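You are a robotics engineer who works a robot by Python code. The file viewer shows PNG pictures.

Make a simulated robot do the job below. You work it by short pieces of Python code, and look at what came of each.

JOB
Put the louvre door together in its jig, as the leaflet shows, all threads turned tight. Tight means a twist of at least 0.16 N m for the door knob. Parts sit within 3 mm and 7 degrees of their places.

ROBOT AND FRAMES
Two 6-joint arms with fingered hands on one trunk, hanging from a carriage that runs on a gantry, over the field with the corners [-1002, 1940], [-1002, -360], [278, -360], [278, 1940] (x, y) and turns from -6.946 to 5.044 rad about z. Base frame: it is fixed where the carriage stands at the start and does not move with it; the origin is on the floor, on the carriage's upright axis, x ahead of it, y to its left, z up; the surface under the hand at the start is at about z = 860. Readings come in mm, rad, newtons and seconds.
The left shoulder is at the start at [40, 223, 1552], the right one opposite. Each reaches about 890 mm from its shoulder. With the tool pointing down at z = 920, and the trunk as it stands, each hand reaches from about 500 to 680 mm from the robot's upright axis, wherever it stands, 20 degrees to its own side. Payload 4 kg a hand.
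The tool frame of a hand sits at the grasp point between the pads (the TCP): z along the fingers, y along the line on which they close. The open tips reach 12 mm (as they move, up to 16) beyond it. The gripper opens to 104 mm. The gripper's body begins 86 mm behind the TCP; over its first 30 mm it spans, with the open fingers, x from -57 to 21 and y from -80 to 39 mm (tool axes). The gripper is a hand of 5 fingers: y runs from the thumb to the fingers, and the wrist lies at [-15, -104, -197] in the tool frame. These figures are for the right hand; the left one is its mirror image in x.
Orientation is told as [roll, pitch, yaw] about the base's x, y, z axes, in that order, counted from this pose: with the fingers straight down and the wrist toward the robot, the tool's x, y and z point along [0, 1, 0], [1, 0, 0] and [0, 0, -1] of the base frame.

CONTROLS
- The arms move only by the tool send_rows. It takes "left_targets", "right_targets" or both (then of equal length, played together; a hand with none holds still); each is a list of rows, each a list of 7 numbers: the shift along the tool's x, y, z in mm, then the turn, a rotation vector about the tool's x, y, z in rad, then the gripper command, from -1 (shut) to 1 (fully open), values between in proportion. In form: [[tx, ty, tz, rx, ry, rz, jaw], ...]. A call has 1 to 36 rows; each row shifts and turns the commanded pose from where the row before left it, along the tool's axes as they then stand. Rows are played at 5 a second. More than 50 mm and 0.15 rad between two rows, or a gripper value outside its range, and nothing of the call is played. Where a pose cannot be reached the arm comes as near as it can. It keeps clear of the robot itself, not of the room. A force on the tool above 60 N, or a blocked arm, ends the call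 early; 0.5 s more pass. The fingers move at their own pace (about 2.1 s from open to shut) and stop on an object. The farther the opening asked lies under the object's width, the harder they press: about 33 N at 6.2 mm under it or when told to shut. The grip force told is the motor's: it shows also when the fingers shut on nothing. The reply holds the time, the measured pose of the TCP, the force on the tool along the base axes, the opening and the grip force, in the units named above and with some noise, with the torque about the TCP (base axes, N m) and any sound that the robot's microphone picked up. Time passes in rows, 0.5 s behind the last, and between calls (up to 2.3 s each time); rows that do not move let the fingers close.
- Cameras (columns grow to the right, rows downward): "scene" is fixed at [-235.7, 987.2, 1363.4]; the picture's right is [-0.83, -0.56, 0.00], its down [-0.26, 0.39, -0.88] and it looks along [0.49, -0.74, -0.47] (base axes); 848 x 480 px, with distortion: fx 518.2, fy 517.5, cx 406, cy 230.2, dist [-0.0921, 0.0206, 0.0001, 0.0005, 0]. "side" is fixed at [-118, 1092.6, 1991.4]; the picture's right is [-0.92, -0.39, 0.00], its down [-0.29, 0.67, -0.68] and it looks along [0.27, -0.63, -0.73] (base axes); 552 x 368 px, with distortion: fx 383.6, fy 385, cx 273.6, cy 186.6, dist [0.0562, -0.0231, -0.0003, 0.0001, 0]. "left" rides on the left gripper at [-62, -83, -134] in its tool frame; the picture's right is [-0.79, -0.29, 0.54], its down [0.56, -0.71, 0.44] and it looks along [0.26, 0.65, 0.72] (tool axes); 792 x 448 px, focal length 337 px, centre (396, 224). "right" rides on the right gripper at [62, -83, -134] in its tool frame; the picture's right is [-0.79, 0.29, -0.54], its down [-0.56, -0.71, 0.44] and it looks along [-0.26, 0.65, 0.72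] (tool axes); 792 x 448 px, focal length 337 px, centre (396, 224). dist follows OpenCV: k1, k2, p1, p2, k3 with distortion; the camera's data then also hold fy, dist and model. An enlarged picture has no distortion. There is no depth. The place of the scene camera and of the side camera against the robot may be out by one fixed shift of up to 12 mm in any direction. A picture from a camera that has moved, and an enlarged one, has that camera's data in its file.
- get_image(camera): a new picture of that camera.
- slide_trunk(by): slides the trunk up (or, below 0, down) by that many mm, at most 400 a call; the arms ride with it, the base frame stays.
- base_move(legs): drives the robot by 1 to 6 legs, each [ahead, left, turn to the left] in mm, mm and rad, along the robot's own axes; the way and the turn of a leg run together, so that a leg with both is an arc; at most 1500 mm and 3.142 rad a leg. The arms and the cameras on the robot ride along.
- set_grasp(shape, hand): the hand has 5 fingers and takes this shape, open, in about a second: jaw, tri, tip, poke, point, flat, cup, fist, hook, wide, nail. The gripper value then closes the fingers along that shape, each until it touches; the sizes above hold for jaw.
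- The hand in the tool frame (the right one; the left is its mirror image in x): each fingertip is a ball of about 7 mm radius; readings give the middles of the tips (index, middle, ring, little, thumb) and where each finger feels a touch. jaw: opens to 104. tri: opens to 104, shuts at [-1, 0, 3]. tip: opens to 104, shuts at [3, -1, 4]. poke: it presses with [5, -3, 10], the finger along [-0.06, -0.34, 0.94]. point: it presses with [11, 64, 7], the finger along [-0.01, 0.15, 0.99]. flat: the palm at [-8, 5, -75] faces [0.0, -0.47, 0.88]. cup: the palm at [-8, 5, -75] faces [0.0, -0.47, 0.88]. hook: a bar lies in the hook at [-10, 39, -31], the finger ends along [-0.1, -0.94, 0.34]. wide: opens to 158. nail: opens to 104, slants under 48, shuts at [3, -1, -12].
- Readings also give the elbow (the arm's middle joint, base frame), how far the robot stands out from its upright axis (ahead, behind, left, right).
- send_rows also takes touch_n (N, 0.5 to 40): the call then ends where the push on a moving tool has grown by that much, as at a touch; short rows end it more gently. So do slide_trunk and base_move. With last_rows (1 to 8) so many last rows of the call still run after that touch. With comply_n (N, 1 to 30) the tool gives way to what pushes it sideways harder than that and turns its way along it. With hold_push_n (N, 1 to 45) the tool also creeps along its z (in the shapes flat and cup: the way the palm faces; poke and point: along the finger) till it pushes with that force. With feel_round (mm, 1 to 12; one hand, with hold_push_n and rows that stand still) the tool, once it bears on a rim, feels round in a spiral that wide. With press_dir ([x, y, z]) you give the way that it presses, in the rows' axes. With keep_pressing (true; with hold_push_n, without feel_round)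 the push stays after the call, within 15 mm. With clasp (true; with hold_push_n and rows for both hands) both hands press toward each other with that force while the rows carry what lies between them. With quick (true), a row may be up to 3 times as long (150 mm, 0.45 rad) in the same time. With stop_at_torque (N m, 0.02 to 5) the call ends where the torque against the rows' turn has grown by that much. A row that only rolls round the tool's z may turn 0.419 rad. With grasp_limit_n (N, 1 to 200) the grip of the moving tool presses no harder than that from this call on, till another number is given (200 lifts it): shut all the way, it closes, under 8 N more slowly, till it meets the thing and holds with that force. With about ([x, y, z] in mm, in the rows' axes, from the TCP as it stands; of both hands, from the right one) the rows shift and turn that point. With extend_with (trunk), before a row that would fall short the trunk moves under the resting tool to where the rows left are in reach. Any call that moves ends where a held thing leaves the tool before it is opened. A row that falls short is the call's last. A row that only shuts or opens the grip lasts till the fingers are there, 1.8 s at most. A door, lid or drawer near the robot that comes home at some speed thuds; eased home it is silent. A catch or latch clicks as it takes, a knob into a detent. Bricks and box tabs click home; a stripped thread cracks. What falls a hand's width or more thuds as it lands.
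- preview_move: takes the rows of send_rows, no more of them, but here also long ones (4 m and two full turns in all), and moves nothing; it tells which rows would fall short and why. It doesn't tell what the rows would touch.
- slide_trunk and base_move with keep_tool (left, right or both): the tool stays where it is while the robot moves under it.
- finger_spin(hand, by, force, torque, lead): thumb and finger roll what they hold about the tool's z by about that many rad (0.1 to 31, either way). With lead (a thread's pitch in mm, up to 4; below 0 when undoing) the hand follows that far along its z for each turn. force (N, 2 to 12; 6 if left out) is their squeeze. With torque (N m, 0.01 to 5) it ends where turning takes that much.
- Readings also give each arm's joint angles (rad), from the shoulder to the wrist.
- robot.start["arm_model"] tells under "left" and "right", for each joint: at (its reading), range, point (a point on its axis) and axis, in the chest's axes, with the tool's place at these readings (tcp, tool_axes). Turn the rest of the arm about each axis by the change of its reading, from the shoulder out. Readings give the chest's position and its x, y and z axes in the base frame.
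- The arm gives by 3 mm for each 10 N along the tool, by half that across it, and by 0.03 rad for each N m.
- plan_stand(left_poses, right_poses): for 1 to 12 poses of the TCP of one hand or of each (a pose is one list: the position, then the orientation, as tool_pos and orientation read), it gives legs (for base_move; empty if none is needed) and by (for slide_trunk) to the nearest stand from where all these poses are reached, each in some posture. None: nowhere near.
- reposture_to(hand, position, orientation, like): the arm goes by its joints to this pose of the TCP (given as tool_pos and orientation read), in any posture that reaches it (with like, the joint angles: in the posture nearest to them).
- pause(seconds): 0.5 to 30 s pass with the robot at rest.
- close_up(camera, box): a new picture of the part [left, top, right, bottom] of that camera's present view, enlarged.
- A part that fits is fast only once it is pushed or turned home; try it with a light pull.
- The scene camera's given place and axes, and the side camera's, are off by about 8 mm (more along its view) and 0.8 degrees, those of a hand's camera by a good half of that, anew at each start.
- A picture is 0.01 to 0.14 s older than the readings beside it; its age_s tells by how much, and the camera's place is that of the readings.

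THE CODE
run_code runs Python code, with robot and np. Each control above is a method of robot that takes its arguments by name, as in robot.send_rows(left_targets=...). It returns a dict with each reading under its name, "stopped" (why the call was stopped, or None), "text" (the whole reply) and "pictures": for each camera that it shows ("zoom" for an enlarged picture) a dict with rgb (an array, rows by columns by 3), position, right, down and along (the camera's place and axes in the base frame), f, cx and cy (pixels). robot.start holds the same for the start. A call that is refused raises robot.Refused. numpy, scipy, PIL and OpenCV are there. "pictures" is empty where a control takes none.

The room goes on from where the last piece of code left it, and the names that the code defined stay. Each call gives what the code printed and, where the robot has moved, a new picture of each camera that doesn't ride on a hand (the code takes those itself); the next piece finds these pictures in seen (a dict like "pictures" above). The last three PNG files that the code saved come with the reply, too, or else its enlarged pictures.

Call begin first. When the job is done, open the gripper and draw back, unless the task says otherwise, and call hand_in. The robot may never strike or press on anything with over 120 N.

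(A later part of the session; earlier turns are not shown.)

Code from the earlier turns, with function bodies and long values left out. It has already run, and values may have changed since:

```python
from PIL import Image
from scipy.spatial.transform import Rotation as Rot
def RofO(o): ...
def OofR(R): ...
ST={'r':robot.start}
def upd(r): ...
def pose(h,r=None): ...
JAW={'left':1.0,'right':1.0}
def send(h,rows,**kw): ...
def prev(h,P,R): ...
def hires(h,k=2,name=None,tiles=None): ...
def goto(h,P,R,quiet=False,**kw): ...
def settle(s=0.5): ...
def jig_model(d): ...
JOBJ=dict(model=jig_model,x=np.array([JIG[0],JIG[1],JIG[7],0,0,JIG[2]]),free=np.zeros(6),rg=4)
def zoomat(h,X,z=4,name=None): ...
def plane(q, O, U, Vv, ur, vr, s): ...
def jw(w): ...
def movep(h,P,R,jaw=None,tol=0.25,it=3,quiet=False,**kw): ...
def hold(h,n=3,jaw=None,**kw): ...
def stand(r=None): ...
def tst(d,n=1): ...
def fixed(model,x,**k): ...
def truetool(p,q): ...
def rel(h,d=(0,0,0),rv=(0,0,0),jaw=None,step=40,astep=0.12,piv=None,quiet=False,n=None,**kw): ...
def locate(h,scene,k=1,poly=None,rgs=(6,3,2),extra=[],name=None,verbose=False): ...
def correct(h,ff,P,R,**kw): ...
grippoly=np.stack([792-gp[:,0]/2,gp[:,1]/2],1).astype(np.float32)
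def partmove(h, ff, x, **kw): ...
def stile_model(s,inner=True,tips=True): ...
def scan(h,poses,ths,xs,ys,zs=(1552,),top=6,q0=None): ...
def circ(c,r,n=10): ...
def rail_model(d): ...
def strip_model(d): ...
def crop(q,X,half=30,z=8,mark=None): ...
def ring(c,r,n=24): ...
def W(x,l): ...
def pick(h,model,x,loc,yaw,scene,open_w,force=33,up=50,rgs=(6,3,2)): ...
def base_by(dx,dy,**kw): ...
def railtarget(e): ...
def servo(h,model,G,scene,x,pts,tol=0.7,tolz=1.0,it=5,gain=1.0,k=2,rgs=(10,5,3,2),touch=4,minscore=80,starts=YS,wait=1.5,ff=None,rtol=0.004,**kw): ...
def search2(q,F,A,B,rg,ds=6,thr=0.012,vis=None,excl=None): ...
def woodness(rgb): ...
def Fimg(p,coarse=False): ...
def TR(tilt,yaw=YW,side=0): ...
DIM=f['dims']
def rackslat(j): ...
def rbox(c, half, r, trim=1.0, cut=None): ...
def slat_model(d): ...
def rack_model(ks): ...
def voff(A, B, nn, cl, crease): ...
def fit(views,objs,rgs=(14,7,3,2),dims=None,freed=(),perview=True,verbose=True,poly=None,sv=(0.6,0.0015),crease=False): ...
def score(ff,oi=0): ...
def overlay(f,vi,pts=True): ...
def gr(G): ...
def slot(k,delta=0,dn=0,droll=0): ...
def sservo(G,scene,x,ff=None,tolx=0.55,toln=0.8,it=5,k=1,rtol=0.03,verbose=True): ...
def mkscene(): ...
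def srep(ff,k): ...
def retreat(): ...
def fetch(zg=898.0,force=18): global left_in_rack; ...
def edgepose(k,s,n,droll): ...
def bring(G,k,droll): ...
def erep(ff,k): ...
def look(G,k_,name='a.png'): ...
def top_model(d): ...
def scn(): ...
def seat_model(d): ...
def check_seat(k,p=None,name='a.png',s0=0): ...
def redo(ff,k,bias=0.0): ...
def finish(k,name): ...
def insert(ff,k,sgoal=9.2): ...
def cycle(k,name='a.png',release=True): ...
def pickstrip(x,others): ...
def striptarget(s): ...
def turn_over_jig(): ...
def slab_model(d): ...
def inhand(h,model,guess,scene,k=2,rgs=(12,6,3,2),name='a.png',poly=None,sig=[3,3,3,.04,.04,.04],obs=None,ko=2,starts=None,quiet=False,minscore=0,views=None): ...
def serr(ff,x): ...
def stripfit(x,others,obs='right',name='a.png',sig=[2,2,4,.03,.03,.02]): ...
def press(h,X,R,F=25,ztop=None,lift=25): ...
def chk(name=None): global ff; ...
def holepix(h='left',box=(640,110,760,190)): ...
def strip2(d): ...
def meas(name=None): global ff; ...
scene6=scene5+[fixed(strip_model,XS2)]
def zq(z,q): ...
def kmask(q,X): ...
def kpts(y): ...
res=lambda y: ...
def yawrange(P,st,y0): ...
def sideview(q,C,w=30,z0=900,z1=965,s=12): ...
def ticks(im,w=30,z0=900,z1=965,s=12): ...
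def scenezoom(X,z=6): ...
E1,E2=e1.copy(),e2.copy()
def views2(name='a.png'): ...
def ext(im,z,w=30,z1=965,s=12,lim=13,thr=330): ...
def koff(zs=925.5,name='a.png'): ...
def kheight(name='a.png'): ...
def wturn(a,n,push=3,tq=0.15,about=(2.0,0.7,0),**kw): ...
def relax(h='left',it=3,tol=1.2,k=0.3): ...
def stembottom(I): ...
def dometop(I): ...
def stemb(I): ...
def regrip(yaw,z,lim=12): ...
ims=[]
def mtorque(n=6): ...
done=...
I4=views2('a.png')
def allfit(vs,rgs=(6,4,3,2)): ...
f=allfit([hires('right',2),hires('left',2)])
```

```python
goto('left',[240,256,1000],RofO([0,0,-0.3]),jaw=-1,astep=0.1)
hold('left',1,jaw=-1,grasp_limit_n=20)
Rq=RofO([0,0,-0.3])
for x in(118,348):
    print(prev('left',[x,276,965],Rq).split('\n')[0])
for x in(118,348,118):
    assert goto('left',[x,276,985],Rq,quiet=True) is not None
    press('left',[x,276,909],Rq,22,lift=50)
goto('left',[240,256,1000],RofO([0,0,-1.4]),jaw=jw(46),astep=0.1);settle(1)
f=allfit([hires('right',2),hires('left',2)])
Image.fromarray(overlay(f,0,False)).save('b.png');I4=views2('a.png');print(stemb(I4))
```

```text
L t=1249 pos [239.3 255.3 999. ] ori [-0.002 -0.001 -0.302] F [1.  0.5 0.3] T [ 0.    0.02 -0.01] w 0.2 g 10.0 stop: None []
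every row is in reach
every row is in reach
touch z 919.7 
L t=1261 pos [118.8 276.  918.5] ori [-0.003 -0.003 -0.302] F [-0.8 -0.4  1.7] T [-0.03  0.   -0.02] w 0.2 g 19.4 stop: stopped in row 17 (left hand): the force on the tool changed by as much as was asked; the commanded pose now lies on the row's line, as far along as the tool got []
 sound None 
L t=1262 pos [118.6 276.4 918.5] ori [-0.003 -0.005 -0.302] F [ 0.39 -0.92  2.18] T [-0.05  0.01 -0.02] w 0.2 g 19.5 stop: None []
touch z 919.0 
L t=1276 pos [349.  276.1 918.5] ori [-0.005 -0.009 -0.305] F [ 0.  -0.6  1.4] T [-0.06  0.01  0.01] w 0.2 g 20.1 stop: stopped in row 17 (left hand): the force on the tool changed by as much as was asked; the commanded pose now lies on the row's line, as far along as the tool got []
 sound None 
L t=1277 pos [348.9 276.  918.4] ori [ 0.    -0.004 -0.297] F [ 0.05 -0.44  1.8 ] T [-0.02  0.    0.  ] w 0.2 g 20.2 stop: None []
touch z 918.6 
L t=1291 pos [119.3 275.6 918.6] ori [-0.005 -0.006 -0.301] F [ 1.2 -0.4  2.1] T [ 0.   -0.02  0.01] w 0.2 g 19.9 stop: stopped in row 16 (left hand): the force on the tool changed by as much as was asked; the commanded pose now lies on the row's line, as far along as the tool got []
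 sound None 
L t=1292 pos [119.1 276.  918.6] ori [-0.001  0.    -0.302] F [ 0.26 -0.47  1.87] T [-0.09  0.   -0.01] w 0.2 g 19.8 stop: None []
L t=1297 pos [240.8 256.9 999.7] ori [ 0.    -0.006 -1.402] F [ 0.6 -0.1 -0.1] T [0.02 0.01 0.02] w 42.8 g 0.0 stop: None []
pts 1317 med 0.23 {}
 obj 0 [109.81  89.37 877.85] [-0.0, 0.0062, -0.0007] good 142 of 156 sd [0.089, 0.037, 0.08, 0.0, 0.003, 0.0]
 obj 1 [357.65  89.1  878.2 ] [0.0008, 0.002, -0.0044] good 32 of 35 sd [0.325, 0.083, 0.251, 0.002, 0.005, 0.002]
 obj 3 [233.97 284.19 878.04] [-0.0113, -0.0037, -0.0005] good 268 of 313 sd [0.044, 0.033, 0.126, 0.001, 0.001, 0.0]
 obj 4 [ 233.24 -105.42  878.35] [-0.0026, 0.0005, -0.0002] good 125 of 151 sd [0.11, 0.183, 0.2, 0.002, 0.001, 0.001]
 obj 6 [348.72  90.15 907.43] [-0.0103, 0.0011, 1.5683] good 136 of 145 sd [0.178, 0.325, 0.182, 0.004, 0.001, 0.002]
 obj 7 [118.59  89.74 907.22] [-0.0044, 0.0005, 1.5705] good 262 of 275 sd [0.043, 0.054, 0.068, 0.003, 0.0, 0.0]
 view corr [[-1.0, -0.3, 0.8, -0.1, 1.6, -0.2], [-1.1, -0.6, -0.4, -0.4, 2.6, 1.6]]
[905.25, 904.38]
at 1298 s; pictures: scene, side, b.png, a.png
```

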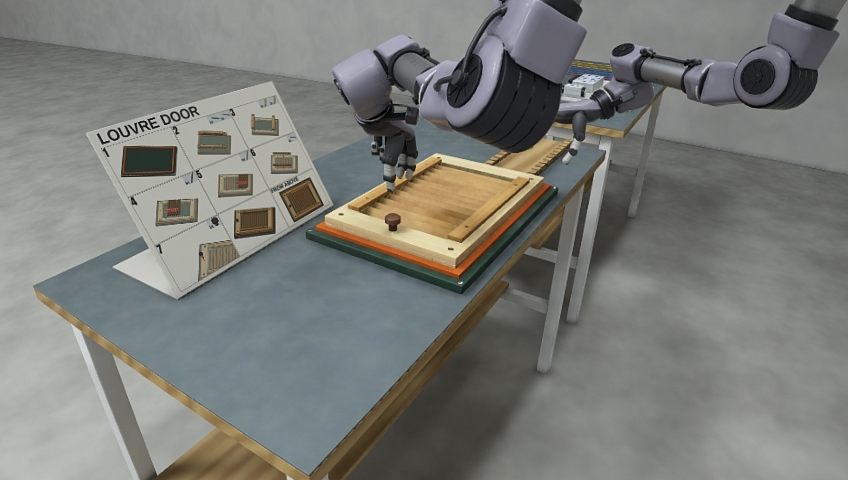

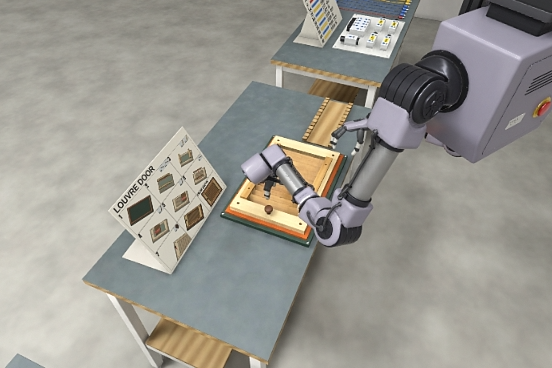

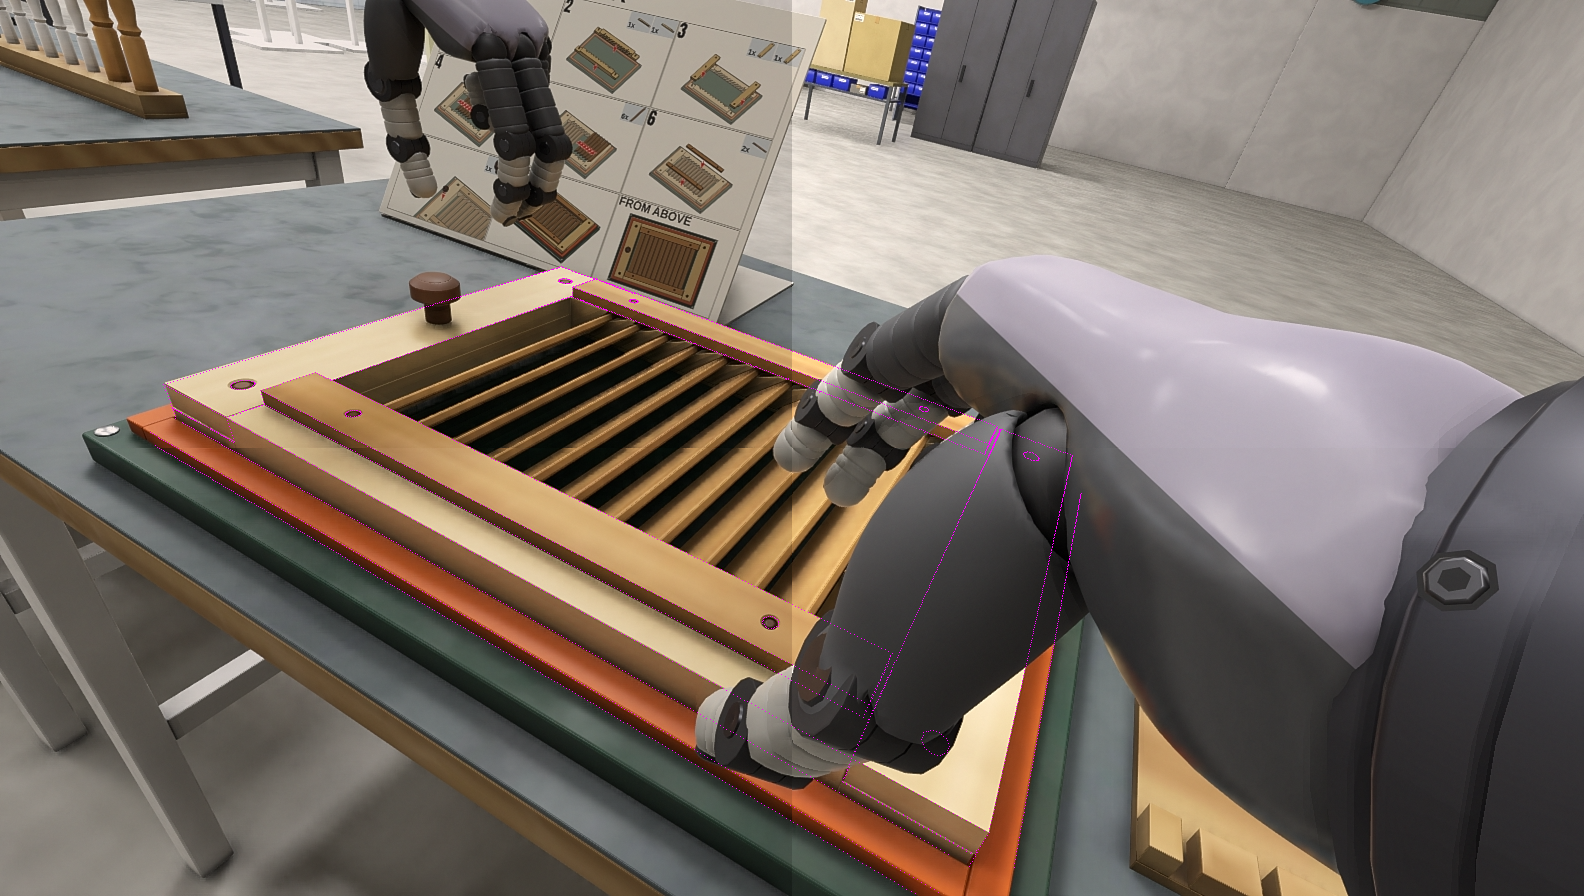

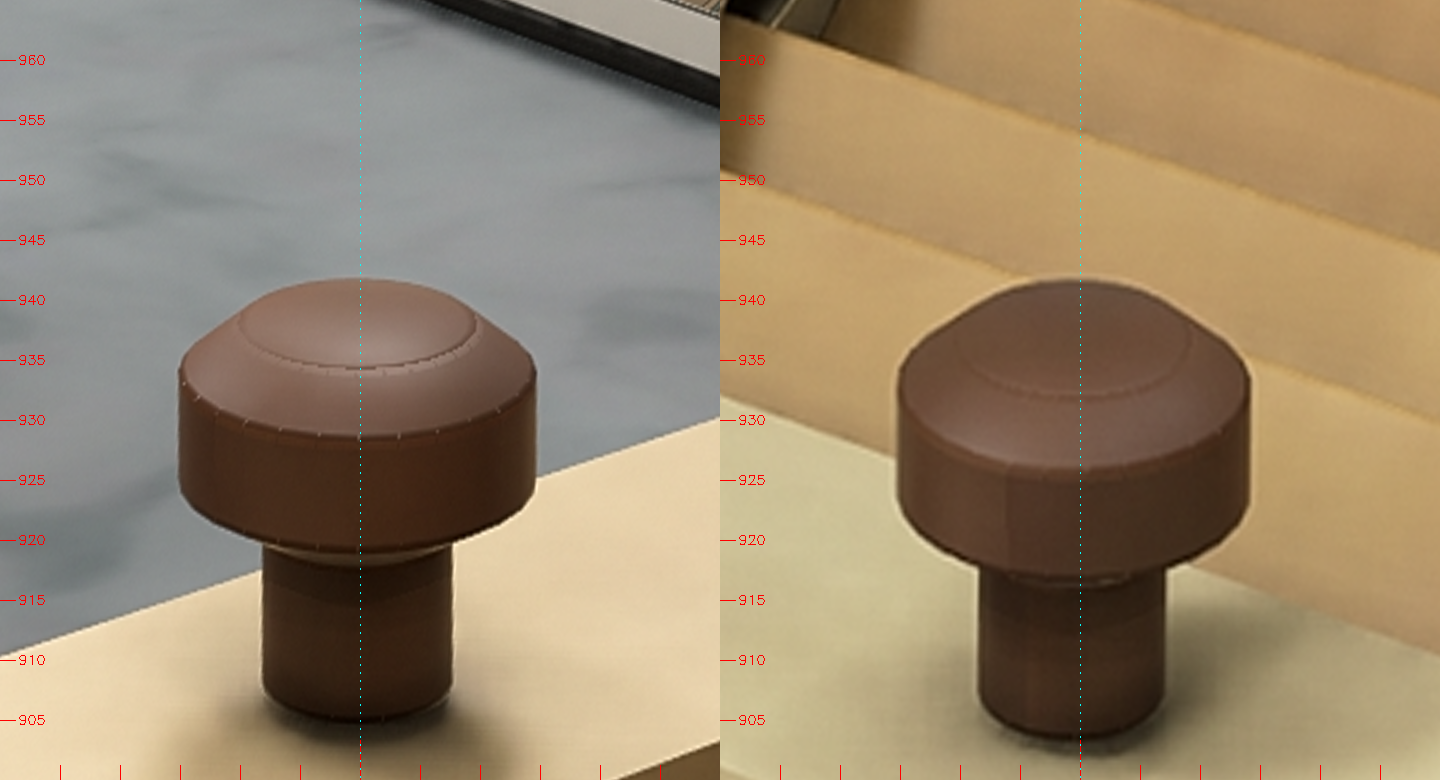

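```python
Rs=RofO([0,0,-0.6])
goto('left',[234,285,985],Rs,astep=0.1)
upd(robot.set_grasp(shape='tip',hand='left'));JAW['left']=1.0
TT=[]
for w in(34,27,31,24,28):
    hold('left',2,jaw=jw(w));t=np.array(ST['r']['left_fingertips'])[[0,4]];TT.append(t);print(w,ST['r']['left_width'],t.tolist())
TM=np.mean(TT[1:],0).mean(0);print(TM,ST['r']['left_fingertips'])
hold('left',2,jaw=jw(43))
KH=np.array([233.9,285.0,929.2])
Pk=KH-Rs@(TM+[0,0.8,-1.8])
goto('left',Pk+[0,0,28],Rs,step=8,touch_n=2);settle(.5)
fl=locate('left',scene6,k=2,poly=grippoly,rgs=(8,5,3,2))
r=correct('left',fl,Pk,Rs,step=2.5,touch_n=2);settle(1)
fl=locate('left',scene6,k=2,poly=grippoly,rgs=(8,5,3,2));print(Pk)
I4=views2('a.png');zoomat('left',KH,4,'b.png');
```

```text
L t=1300 pos [234.9 286.1 986. ] ori [ 0.004  0.    -0.596] F [ 0.4  0.2 -0.1] T [0.   0.03 0.01] w 42.8 g 0.1 stop: None []
34 32.9 [[-8.0, 23.0, 2.9], [-0.3, -24.9, 3.3]]
27 27.2 [[-6.7, 19.8, 3.9], [0.4, -20.6, 3.0]]
31 31.7 [[-6.7, 22.2, 4.1], [0.2, -22.4, 3.6]]
24 22.4 [[-6.8, 18.4, 3.9], [-0.1, -20.0, 2.2]]
28 27.5 [[-7.4, 20.7, 3.9], [0.3, -22.6, 2.6]]
[-3.35  -0.562  3.4  ] [[-7.4, 20.7, 3.9], [10.1, -5.0, -45.8], [25.6, -6.9, -54.4], [41.9, -10.3, -61.8], [0.3, -22.6, 2.6]]
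L t=1310 pos [236.5 287.7 959.8] ori [ 0.004  0.    -0.598] F [-0.2  0.5 -0.1] T [-0.01  0.    0.03] w 42.3 g 0.0 stop: None []
seen tool [234.99 288.97 957.33] [0.0005, 0.0027, -0.5992] n 250
L t=1313 pos [236.8 287.9 931.2] ori [ 0.004  0.    -0.598] F [0.2 0.  0.4] T [-0.02  0.01  0.  ] w 42.3 g 0.0 stop: None []
seen tool [235.59 287.82 930.54] [0.001, 0.0028, -0.5992] n 210
[235.596 287.899 930.8  ]
at 1314 s; pictures: scene, side, a.png, b.png
```

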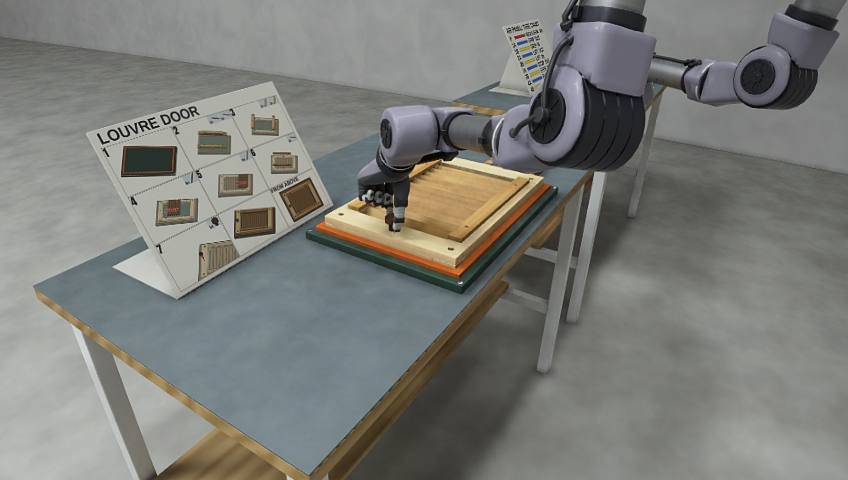

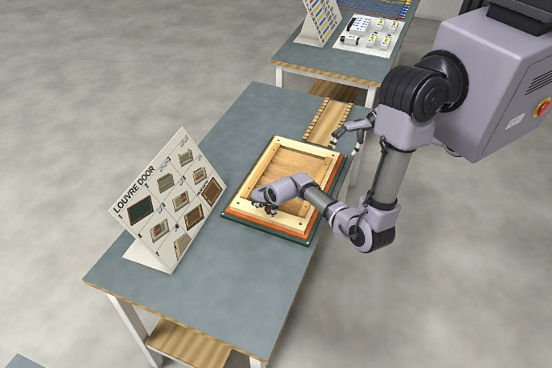

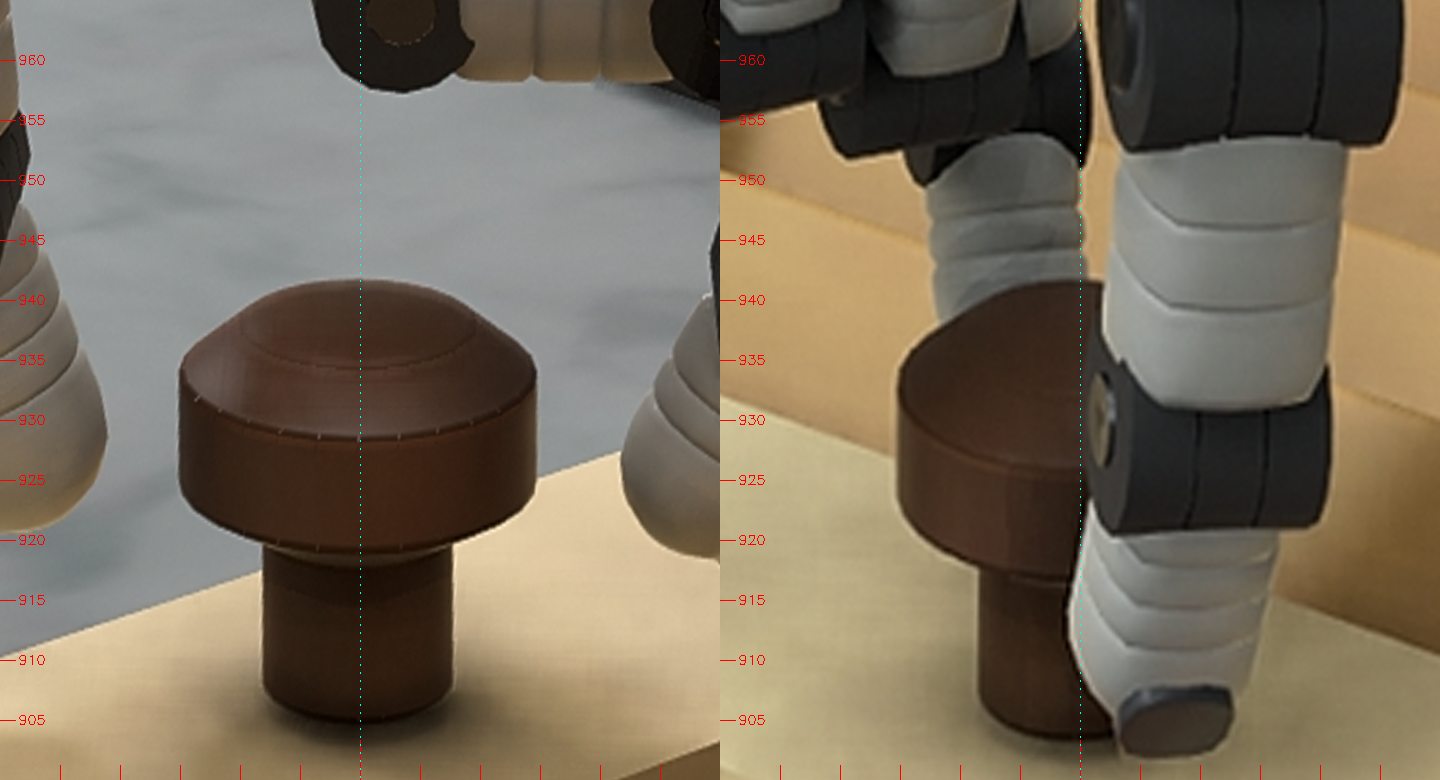

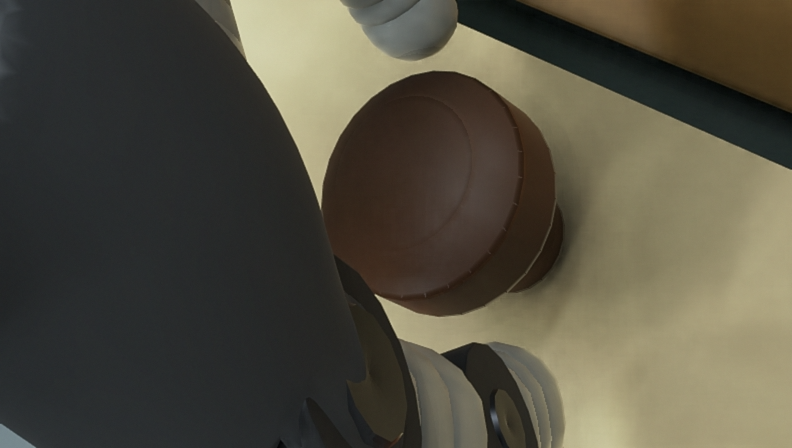

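```python
hold('left',2,jaw=jw(35),grasp_limit_n=200)
r=upd(robot.finger_spin(hand='left',by=2.0,force=7,torque=0.22,lead=1.0))
print('\n'.join(l for l in r['text'].split('\n') if not l.startswith('right')))
I5=views2('a.png');print(stemb(I5))
```

```text
time: 1323.8
left_tool_pos: [233.6, 285.0, 933.0]
left_orientation: [-0.001, -0.001, -2.605]
left_wrist_force: [-0.7, 0.7, 0.2]
left_mean force: [0.16, -0.47, -0.17]
left_ft_torque: [0.03, 0.02, -0.04]
left_width: 35.8
left_grasp_force: 0.1
left_shape: tip
left_fingertips: [[-8.1, 23.3, 3.8], [9.9, -4.1, -48.1], [25.9, -7.7, -56.4], [41.4, -10.8, -62.2], [-0.4, -24.1, 2.1]]
left_joint angles: [0.305, 0.307, 0.0, 1.049, 0.833, -1.747, -2.162]
left_elbow: [44.2, 393.5, 1248.8]
trunk travel left (down, up): [-725.0, 75.0]
robot x, y, heading: [-279.8, 217.6, -0.595]
stands out: [514.0, 94.0, 483.0, 284.0]
chest position: [-280.0, 219.0, 1551.6]
chest axes: [[0.8255, -0.5644, 0.0], [0.5644, 0.8255, 0.0], [0.0, 0.0, 1.0]]
fingers rolled: 2.007
strokes: 2
[904.92, 903.75]
at 1324 s; pictures: scene, side, a.png
```

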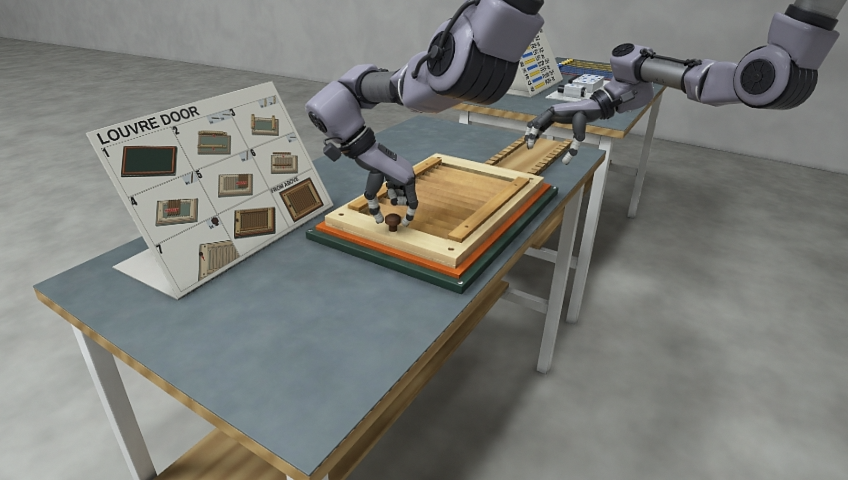

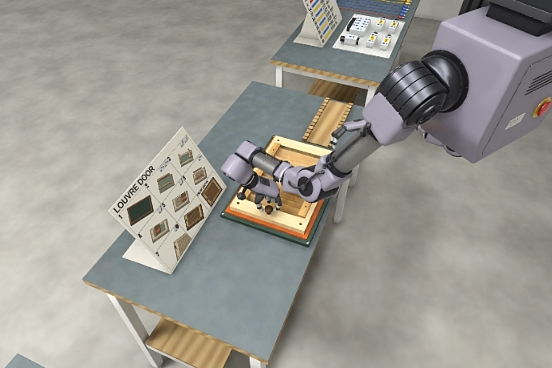

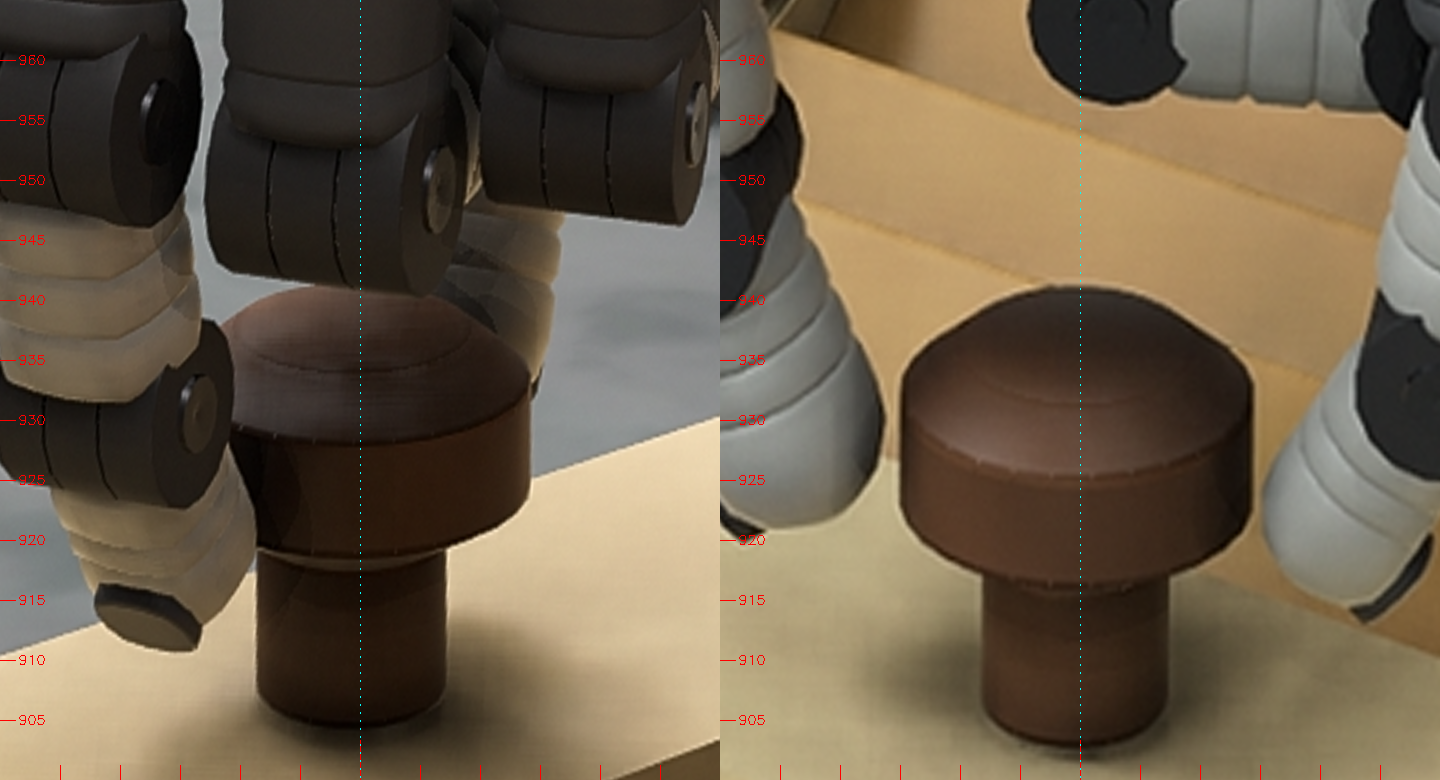

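```python
def back(yaw,a=None,w=44):
    hold('left',1,jaw=jw(w))
    a=TM*[1,1,0] if a is None else np.array(a)
    P,R=pose('left');y0=OofR(R)[2];C=P+R@a;n=int(np.ceil(abs(yaw-y0)/0.14));rows=[];Pc,Rc=P,R
    for k in range(1,n+1):
        Rn=RofO([0,0,y0+(yaw-y0)*k/n]);Pn=C-Rn@a
        rows.append([*map(float,Rc.T@(Pn-Pc)),*map(float,Rot.from_matrix(Rc.T@Rn).as_rotvec()),jw(w)]);Pc,Rc=Pn,Rn
    r=send('left',rows,touch_n=4);settle(.7);return r
def centre_tip(zoff=0.0):
    fl=locate('left',scene6,k=2,poly=grippoly,rgs=(8,5,3,2));Pt,Rt=fl['tool'];R=RofO([0,0,OofR(Rt)[2]])
    Pk=KH+[0,0,zoff]-R@(TM+[0,0.8,-1.8]);print('tip error',(Pt-Pk).round(1))
    if np.linalg.norm(Pt-Pk)>0.8: correct('left',fl,Pk,R,n=3,touch_n=3,quiet=True);settle(.5)
r=back(0.5);print(r['stopped']);KH=np.array([233.5,285.1,928.8]);centre_tip()
hold('left',2,jaw=jw(35))
r=upd(robot.finger_spin(hand='left',by=2.8,force=7,torque=0.22,lead=1.0))
print('\n'.join(l for l in r['text'].split('\n') if not l.startswith(('right','chest','trunk','stands','robot'))))
I5=views2('a.png');print(stemb(I5))
```

```text
None
seen tool [228.95 290.08 929.99] [-0.0032, -0.0051, 0.4986] n 180
tip error [-2.7  2.2 -0.4]
time: 1342.8
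left_tool_pos: [232.3, 282.8, 931.6]
left_orientation: [-0.008, 0.0, -2.301]
left_wrist_force: [-0.6, -0.3, 0.0]
left_mean force: [0.38, -0.42, -0.41]
left_ft_torque: [-0.03, 0.01, 0.01]
left_width: 35.2
left_grasp_force: 0.1
left_shape: tip
left_fingertips: [[-8.6, 24.6, 3.4], [9.6, -4.4, -47.1], [26.1, -7.1, -54.6], [41.4, -10.8, -62.2], [0.3, -25.3, 2.8]]
left_joint angles: [0.197, 0.36, 0.0, 1.192, 0.974, -1.604, -1.871]
left_elbow: [21.3, 426.2, 1241.9]
fingers rolled: 2.793
strokes: 2
[908.46, 903.08]
at 1343 s; pictures: scene, side, a.png
```

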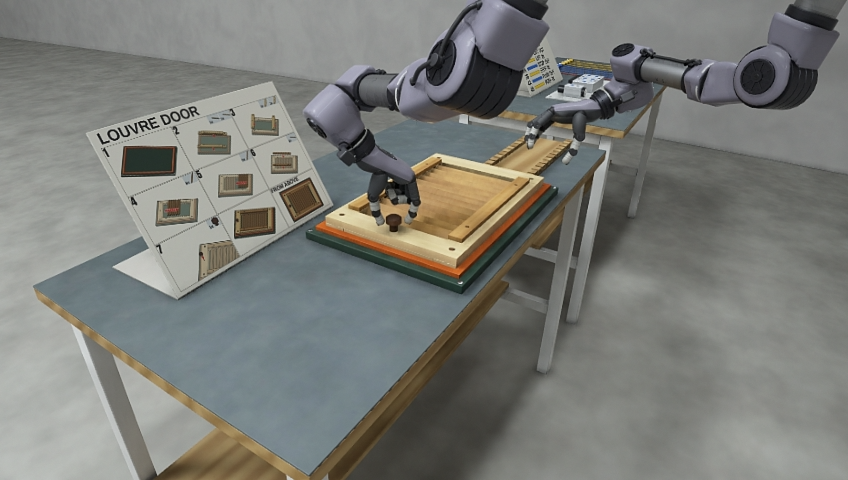

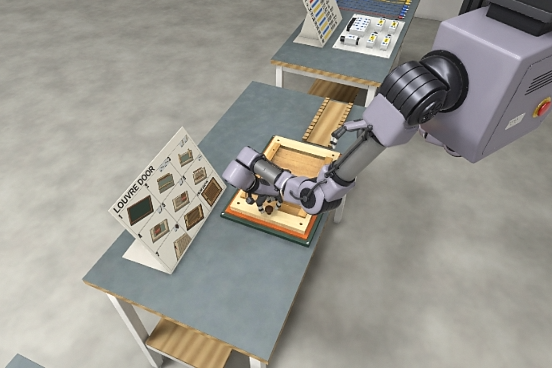

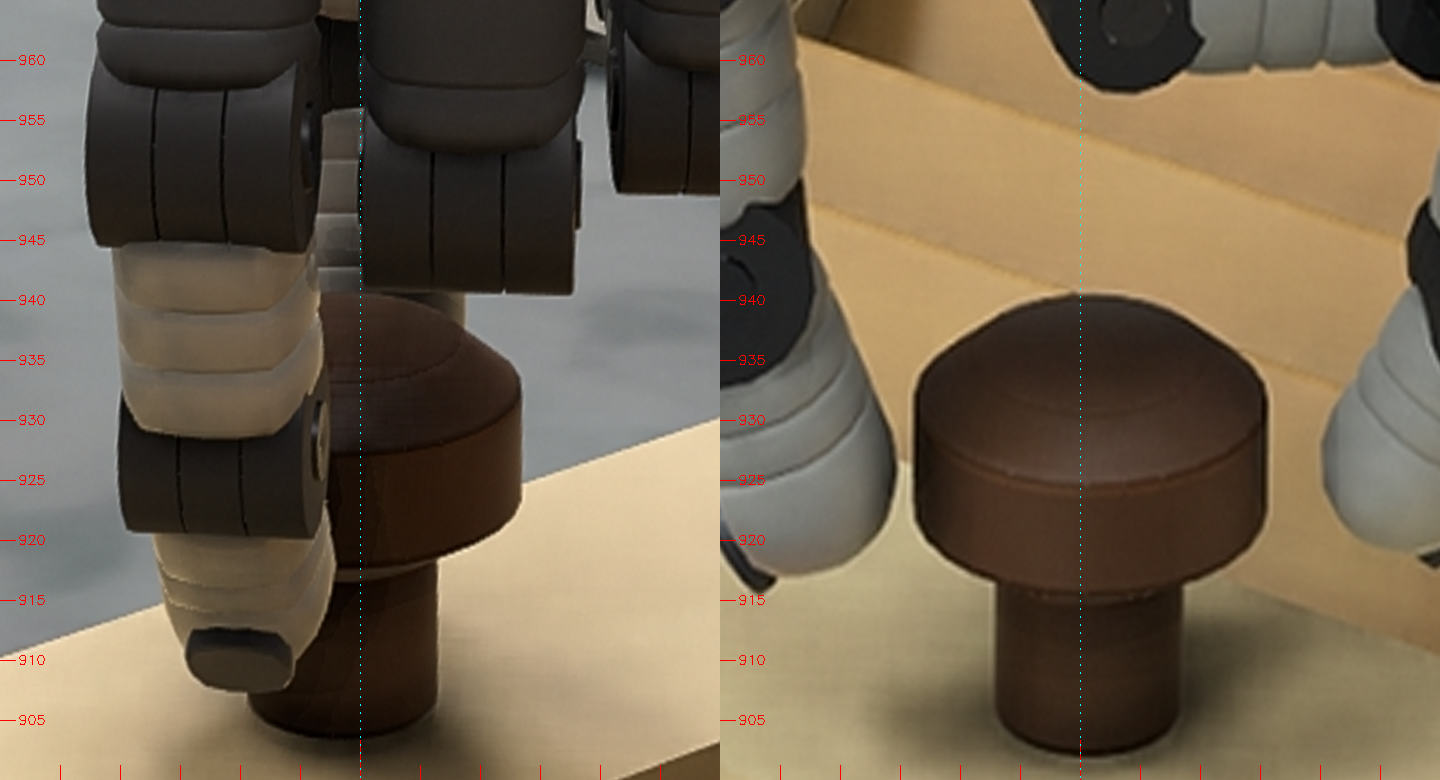

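```python
def knob_axis():
    I=views2(None);o=[]
    for im,c in zip(I,(0.55,0.0)):
        a=ext(im,908,thr=250,lim=12);o.append(np.mean(a)-c);print(np.round(a,2),end=' ')
    d=np.linalg.solve(np.array([E1[:2],E2[:2]]),o);print('axis',(d+[233.95,283.9]).round(1));return d+[233.95,283.9]
def spin(by,tq=0.22,force=7):
    hold('left',2,jaw=jw(35))
    r=upd(robot.finger_spin(hand='left',by=by,force=force,torque=tq,lead=1.0))
    print('\n'.join(l for l in r['text'].split('\n') if not l.startswith(('right','chest','trunk','stands','robot','left_joint','left_elbow','left_finger','left_shape'))));return r
r=back(0.3);print(r['stopped']);ax=knob_axis();KH=np.array([232.3,285.0,928.5]);centre_tip()
r=spin(2.6)
I5=views2('a.png');print(stemb(I5))
```

```text
None
[-9.42  6.5 ] [-7.08 11.83] axis [231.2 283.7]
seen tool [227.29 288.4  931.77] [0.0007, -0.005, 0.3024] n 191
tip error [-3.8  0.3  1.7]
time: 1360.5
left_tool_pos: [233.5, 284.6, 931.0]
left_orientation: [0.004, -0.006, -2.305]
left_wrist_force: [0.2, -0.3, -0.5]
left_mean force: [-0.08, -0.09, 0.11]
left_ft_torque: [0.05, -0.01, 0.02]
left_width: 35.1
left_grasp_force: 0.0
fingers rolled: 2.601
strokes: 2
[908.17, 902.71]
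at 1361 s; pictures: scene, side, a.png
```

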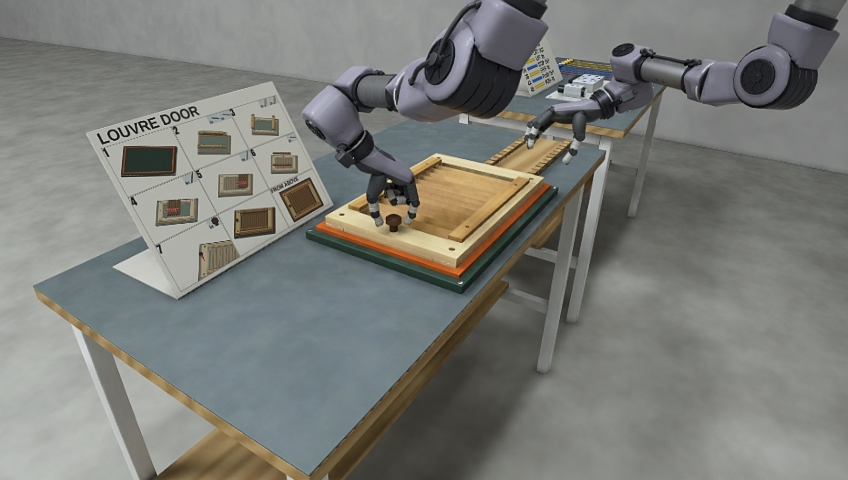

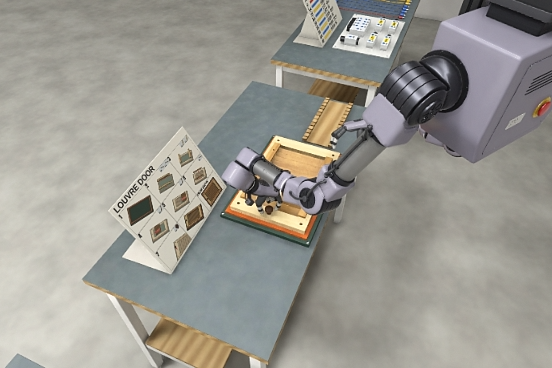

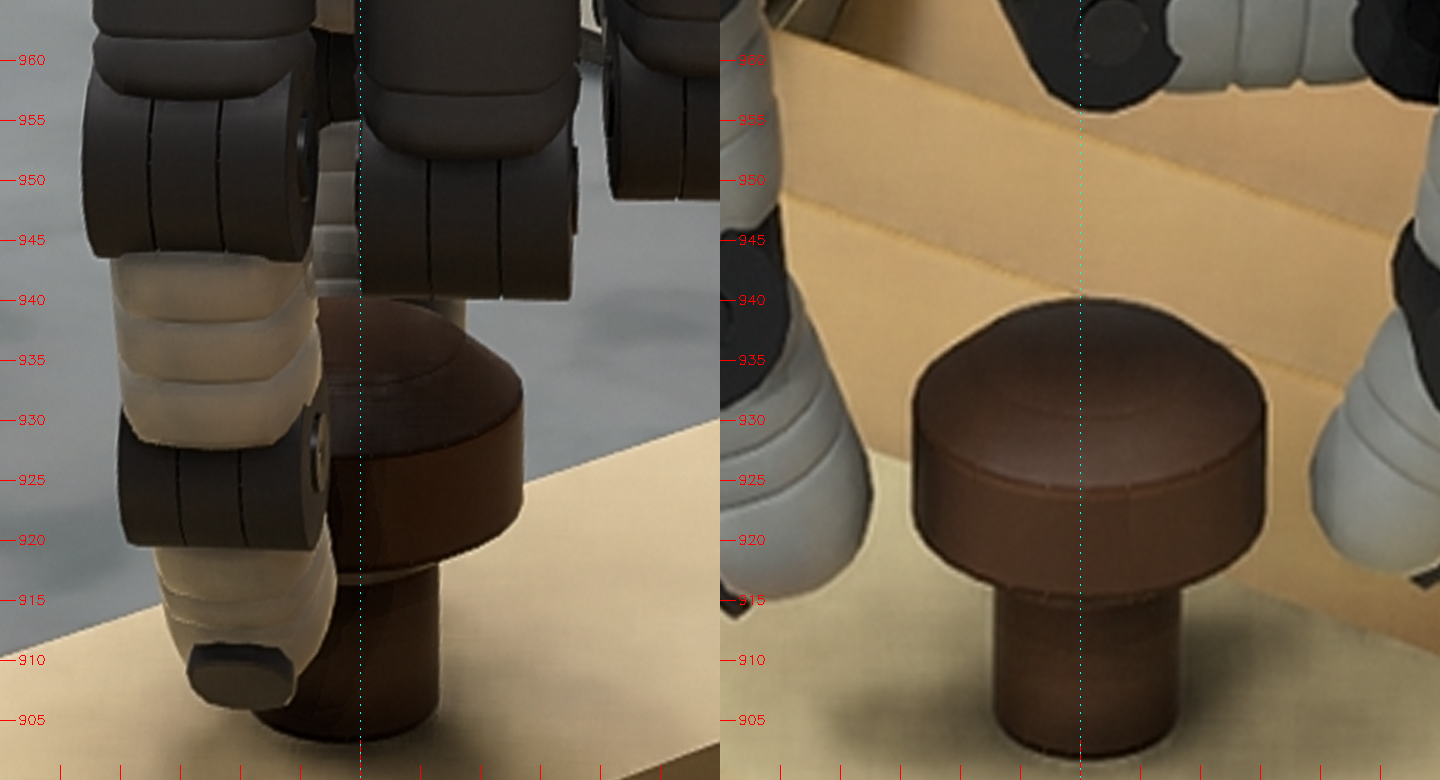

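```python
r=back(0.3,a=[-1.5,-0.3,0]);print(r['stopped']);KH=np.array([232.4,285.0,928.2]);centre_tip()
r=spin(2.6)
I5=views2('a.png');print(stemb(I5))
```

```text
None
seen tool [230.08 285.98 930.09] [-0.0013, -0.0046, 0.3069] n 185
tip error [-1.1 -2.1  0.3]
time: 1378.4
left_tool_pos: [244.1, 281.9, 932.9]
left_orientation: [-0.007, -0.006, -2.293]
left_wrist_force: [-0.6, -1.6, 1.6]
left_mean force: [0.54, -3.55, 0.14]
left_ft_torque: [-0.02, 0.04, 0.02]
left_width: 36.1
left_grasp_force: 0.1
left_touch: [[-8.7, 19.7, 5.7], -, -, -, -]
fingers rolled: 2.601
strokes: 2
[905.67, 903.29]
at 1378 s; pictures: scene, side, a.png
```

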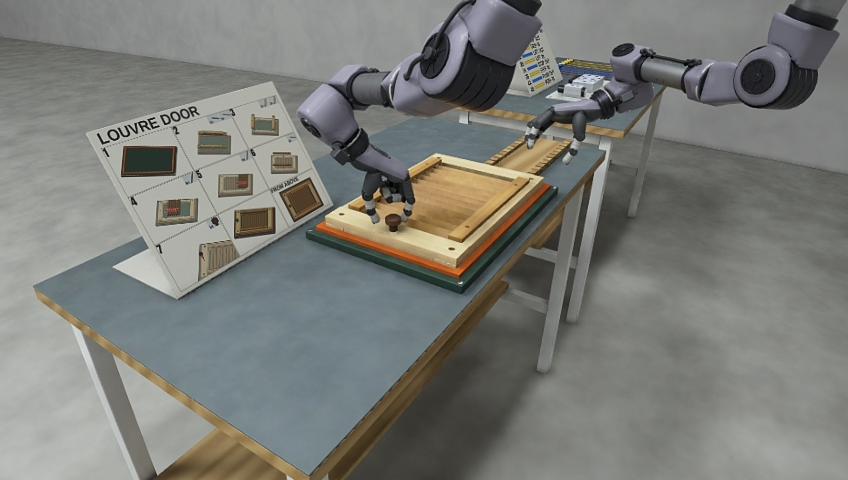

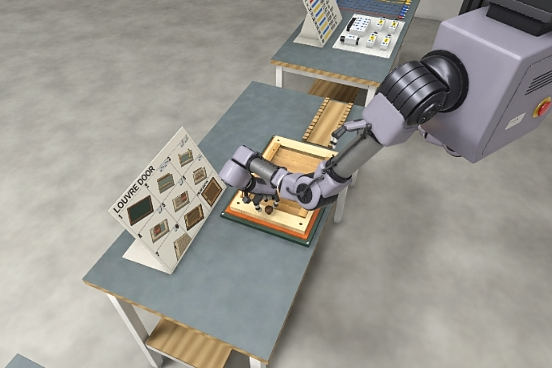

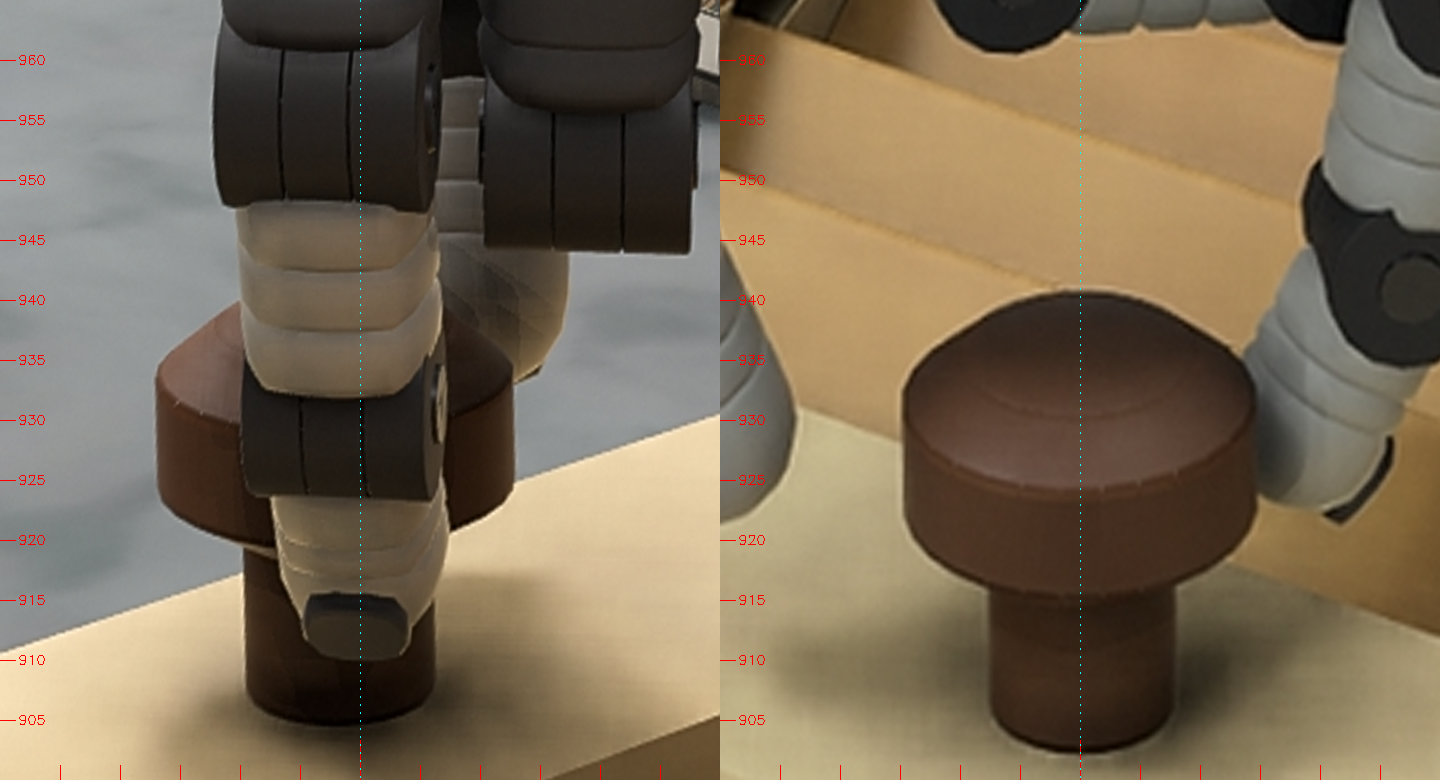

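```python
rel('left',[-5,-3.5,0],n=4,jaw=jw(44));rel('left',[0,0,45],step=6,touch_n=4)
goto('left',[240,256,1000],RofO([0,0,-1.4]),astep=0.1);settle(1)
f=allfit([hires('right',2),hires('left',2)])
Image.fromarray(overlay(f,0,False)).save('b.png');I4=views2('a.png');print(stemb(I4));ax=knob_axis()
```

```text
L t=1380 pos [240.  279.5 932.5] ori [-0.008 -0.005 -2.294] F [ 0.6 -0.2  0.5] T [-0.02  0.03 -0.02] w 45.3 g 0.1 stop: None []
L t=1382 pos [240.2 280.7 977.6] ori [-0.008 -0.005 -2.294] F [-0.6  0.2  0.3] T [ 0.01 -0.03  0.02] w 45.3 g 0.1 stop: None []
L t=1384 pos [ 239.3  256.1 1001.9] ori [ 0.003 -0.003 -1.401] F [-0.4 -0.7  1.1] T [ 0.01 -0.02  0.04] w 45.6 g 0.1 stop: None []
pts 1333 med 0.2 {}
 obj 0 [109.43  89.54 877.95] [0.0006, 0.004, 0.0016] good 142 of 160 sd [0.089, 0.047, 0.083, 0.0, 0.003, 0.0]
 obj 1 [357.32  89.2  877.71] [0.0015, 0.0037, -0.0003] good 28 of 31 sd [0.338, 0.115, 0.289, 0.003, 0.005, 0.003]
 obj 3 [232.68 283.98 879.  ] [-0.0328, -0.0003, -0.0007] good 272 of 323 sd [0.044, 0.033, 0.126, 0.001, 0.001, 0.0]
 obj 4 [ 233.32 -105.45  878.12] [-0.002, 0.0016, -0.0] good 124 of 153 sd [0.108, 0.181, 0.198, 0.002, 0.001, 0.001]
 obj 6 [348.09  90.   907.13] [-0.0099, 0.0004, 1.5722] good 138 of 149 sd [0.176, 0.324, 0.182, 0.004, 0.001, 0.002]
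 obj 7 [118.15  89.78 907.22] [-0.0044, 0.0001, 1.5728] good 255 of 276 sd [0.043, 0.055, 0.068, 0.003, 0.0, 0.0]
 view corr [[-1.1, -0.5, 0.2, 1.4, 0.8, 0.7], [0.6, -0.2, -0.1, 0.7, 4.0, 1.5]]
[905.5, 903.38]
[-9.42  6.5 ] [-7.58 10.75] axis [231.7 284.4]
at 1385 s; pictures: scene, side, b.png, a.png
```

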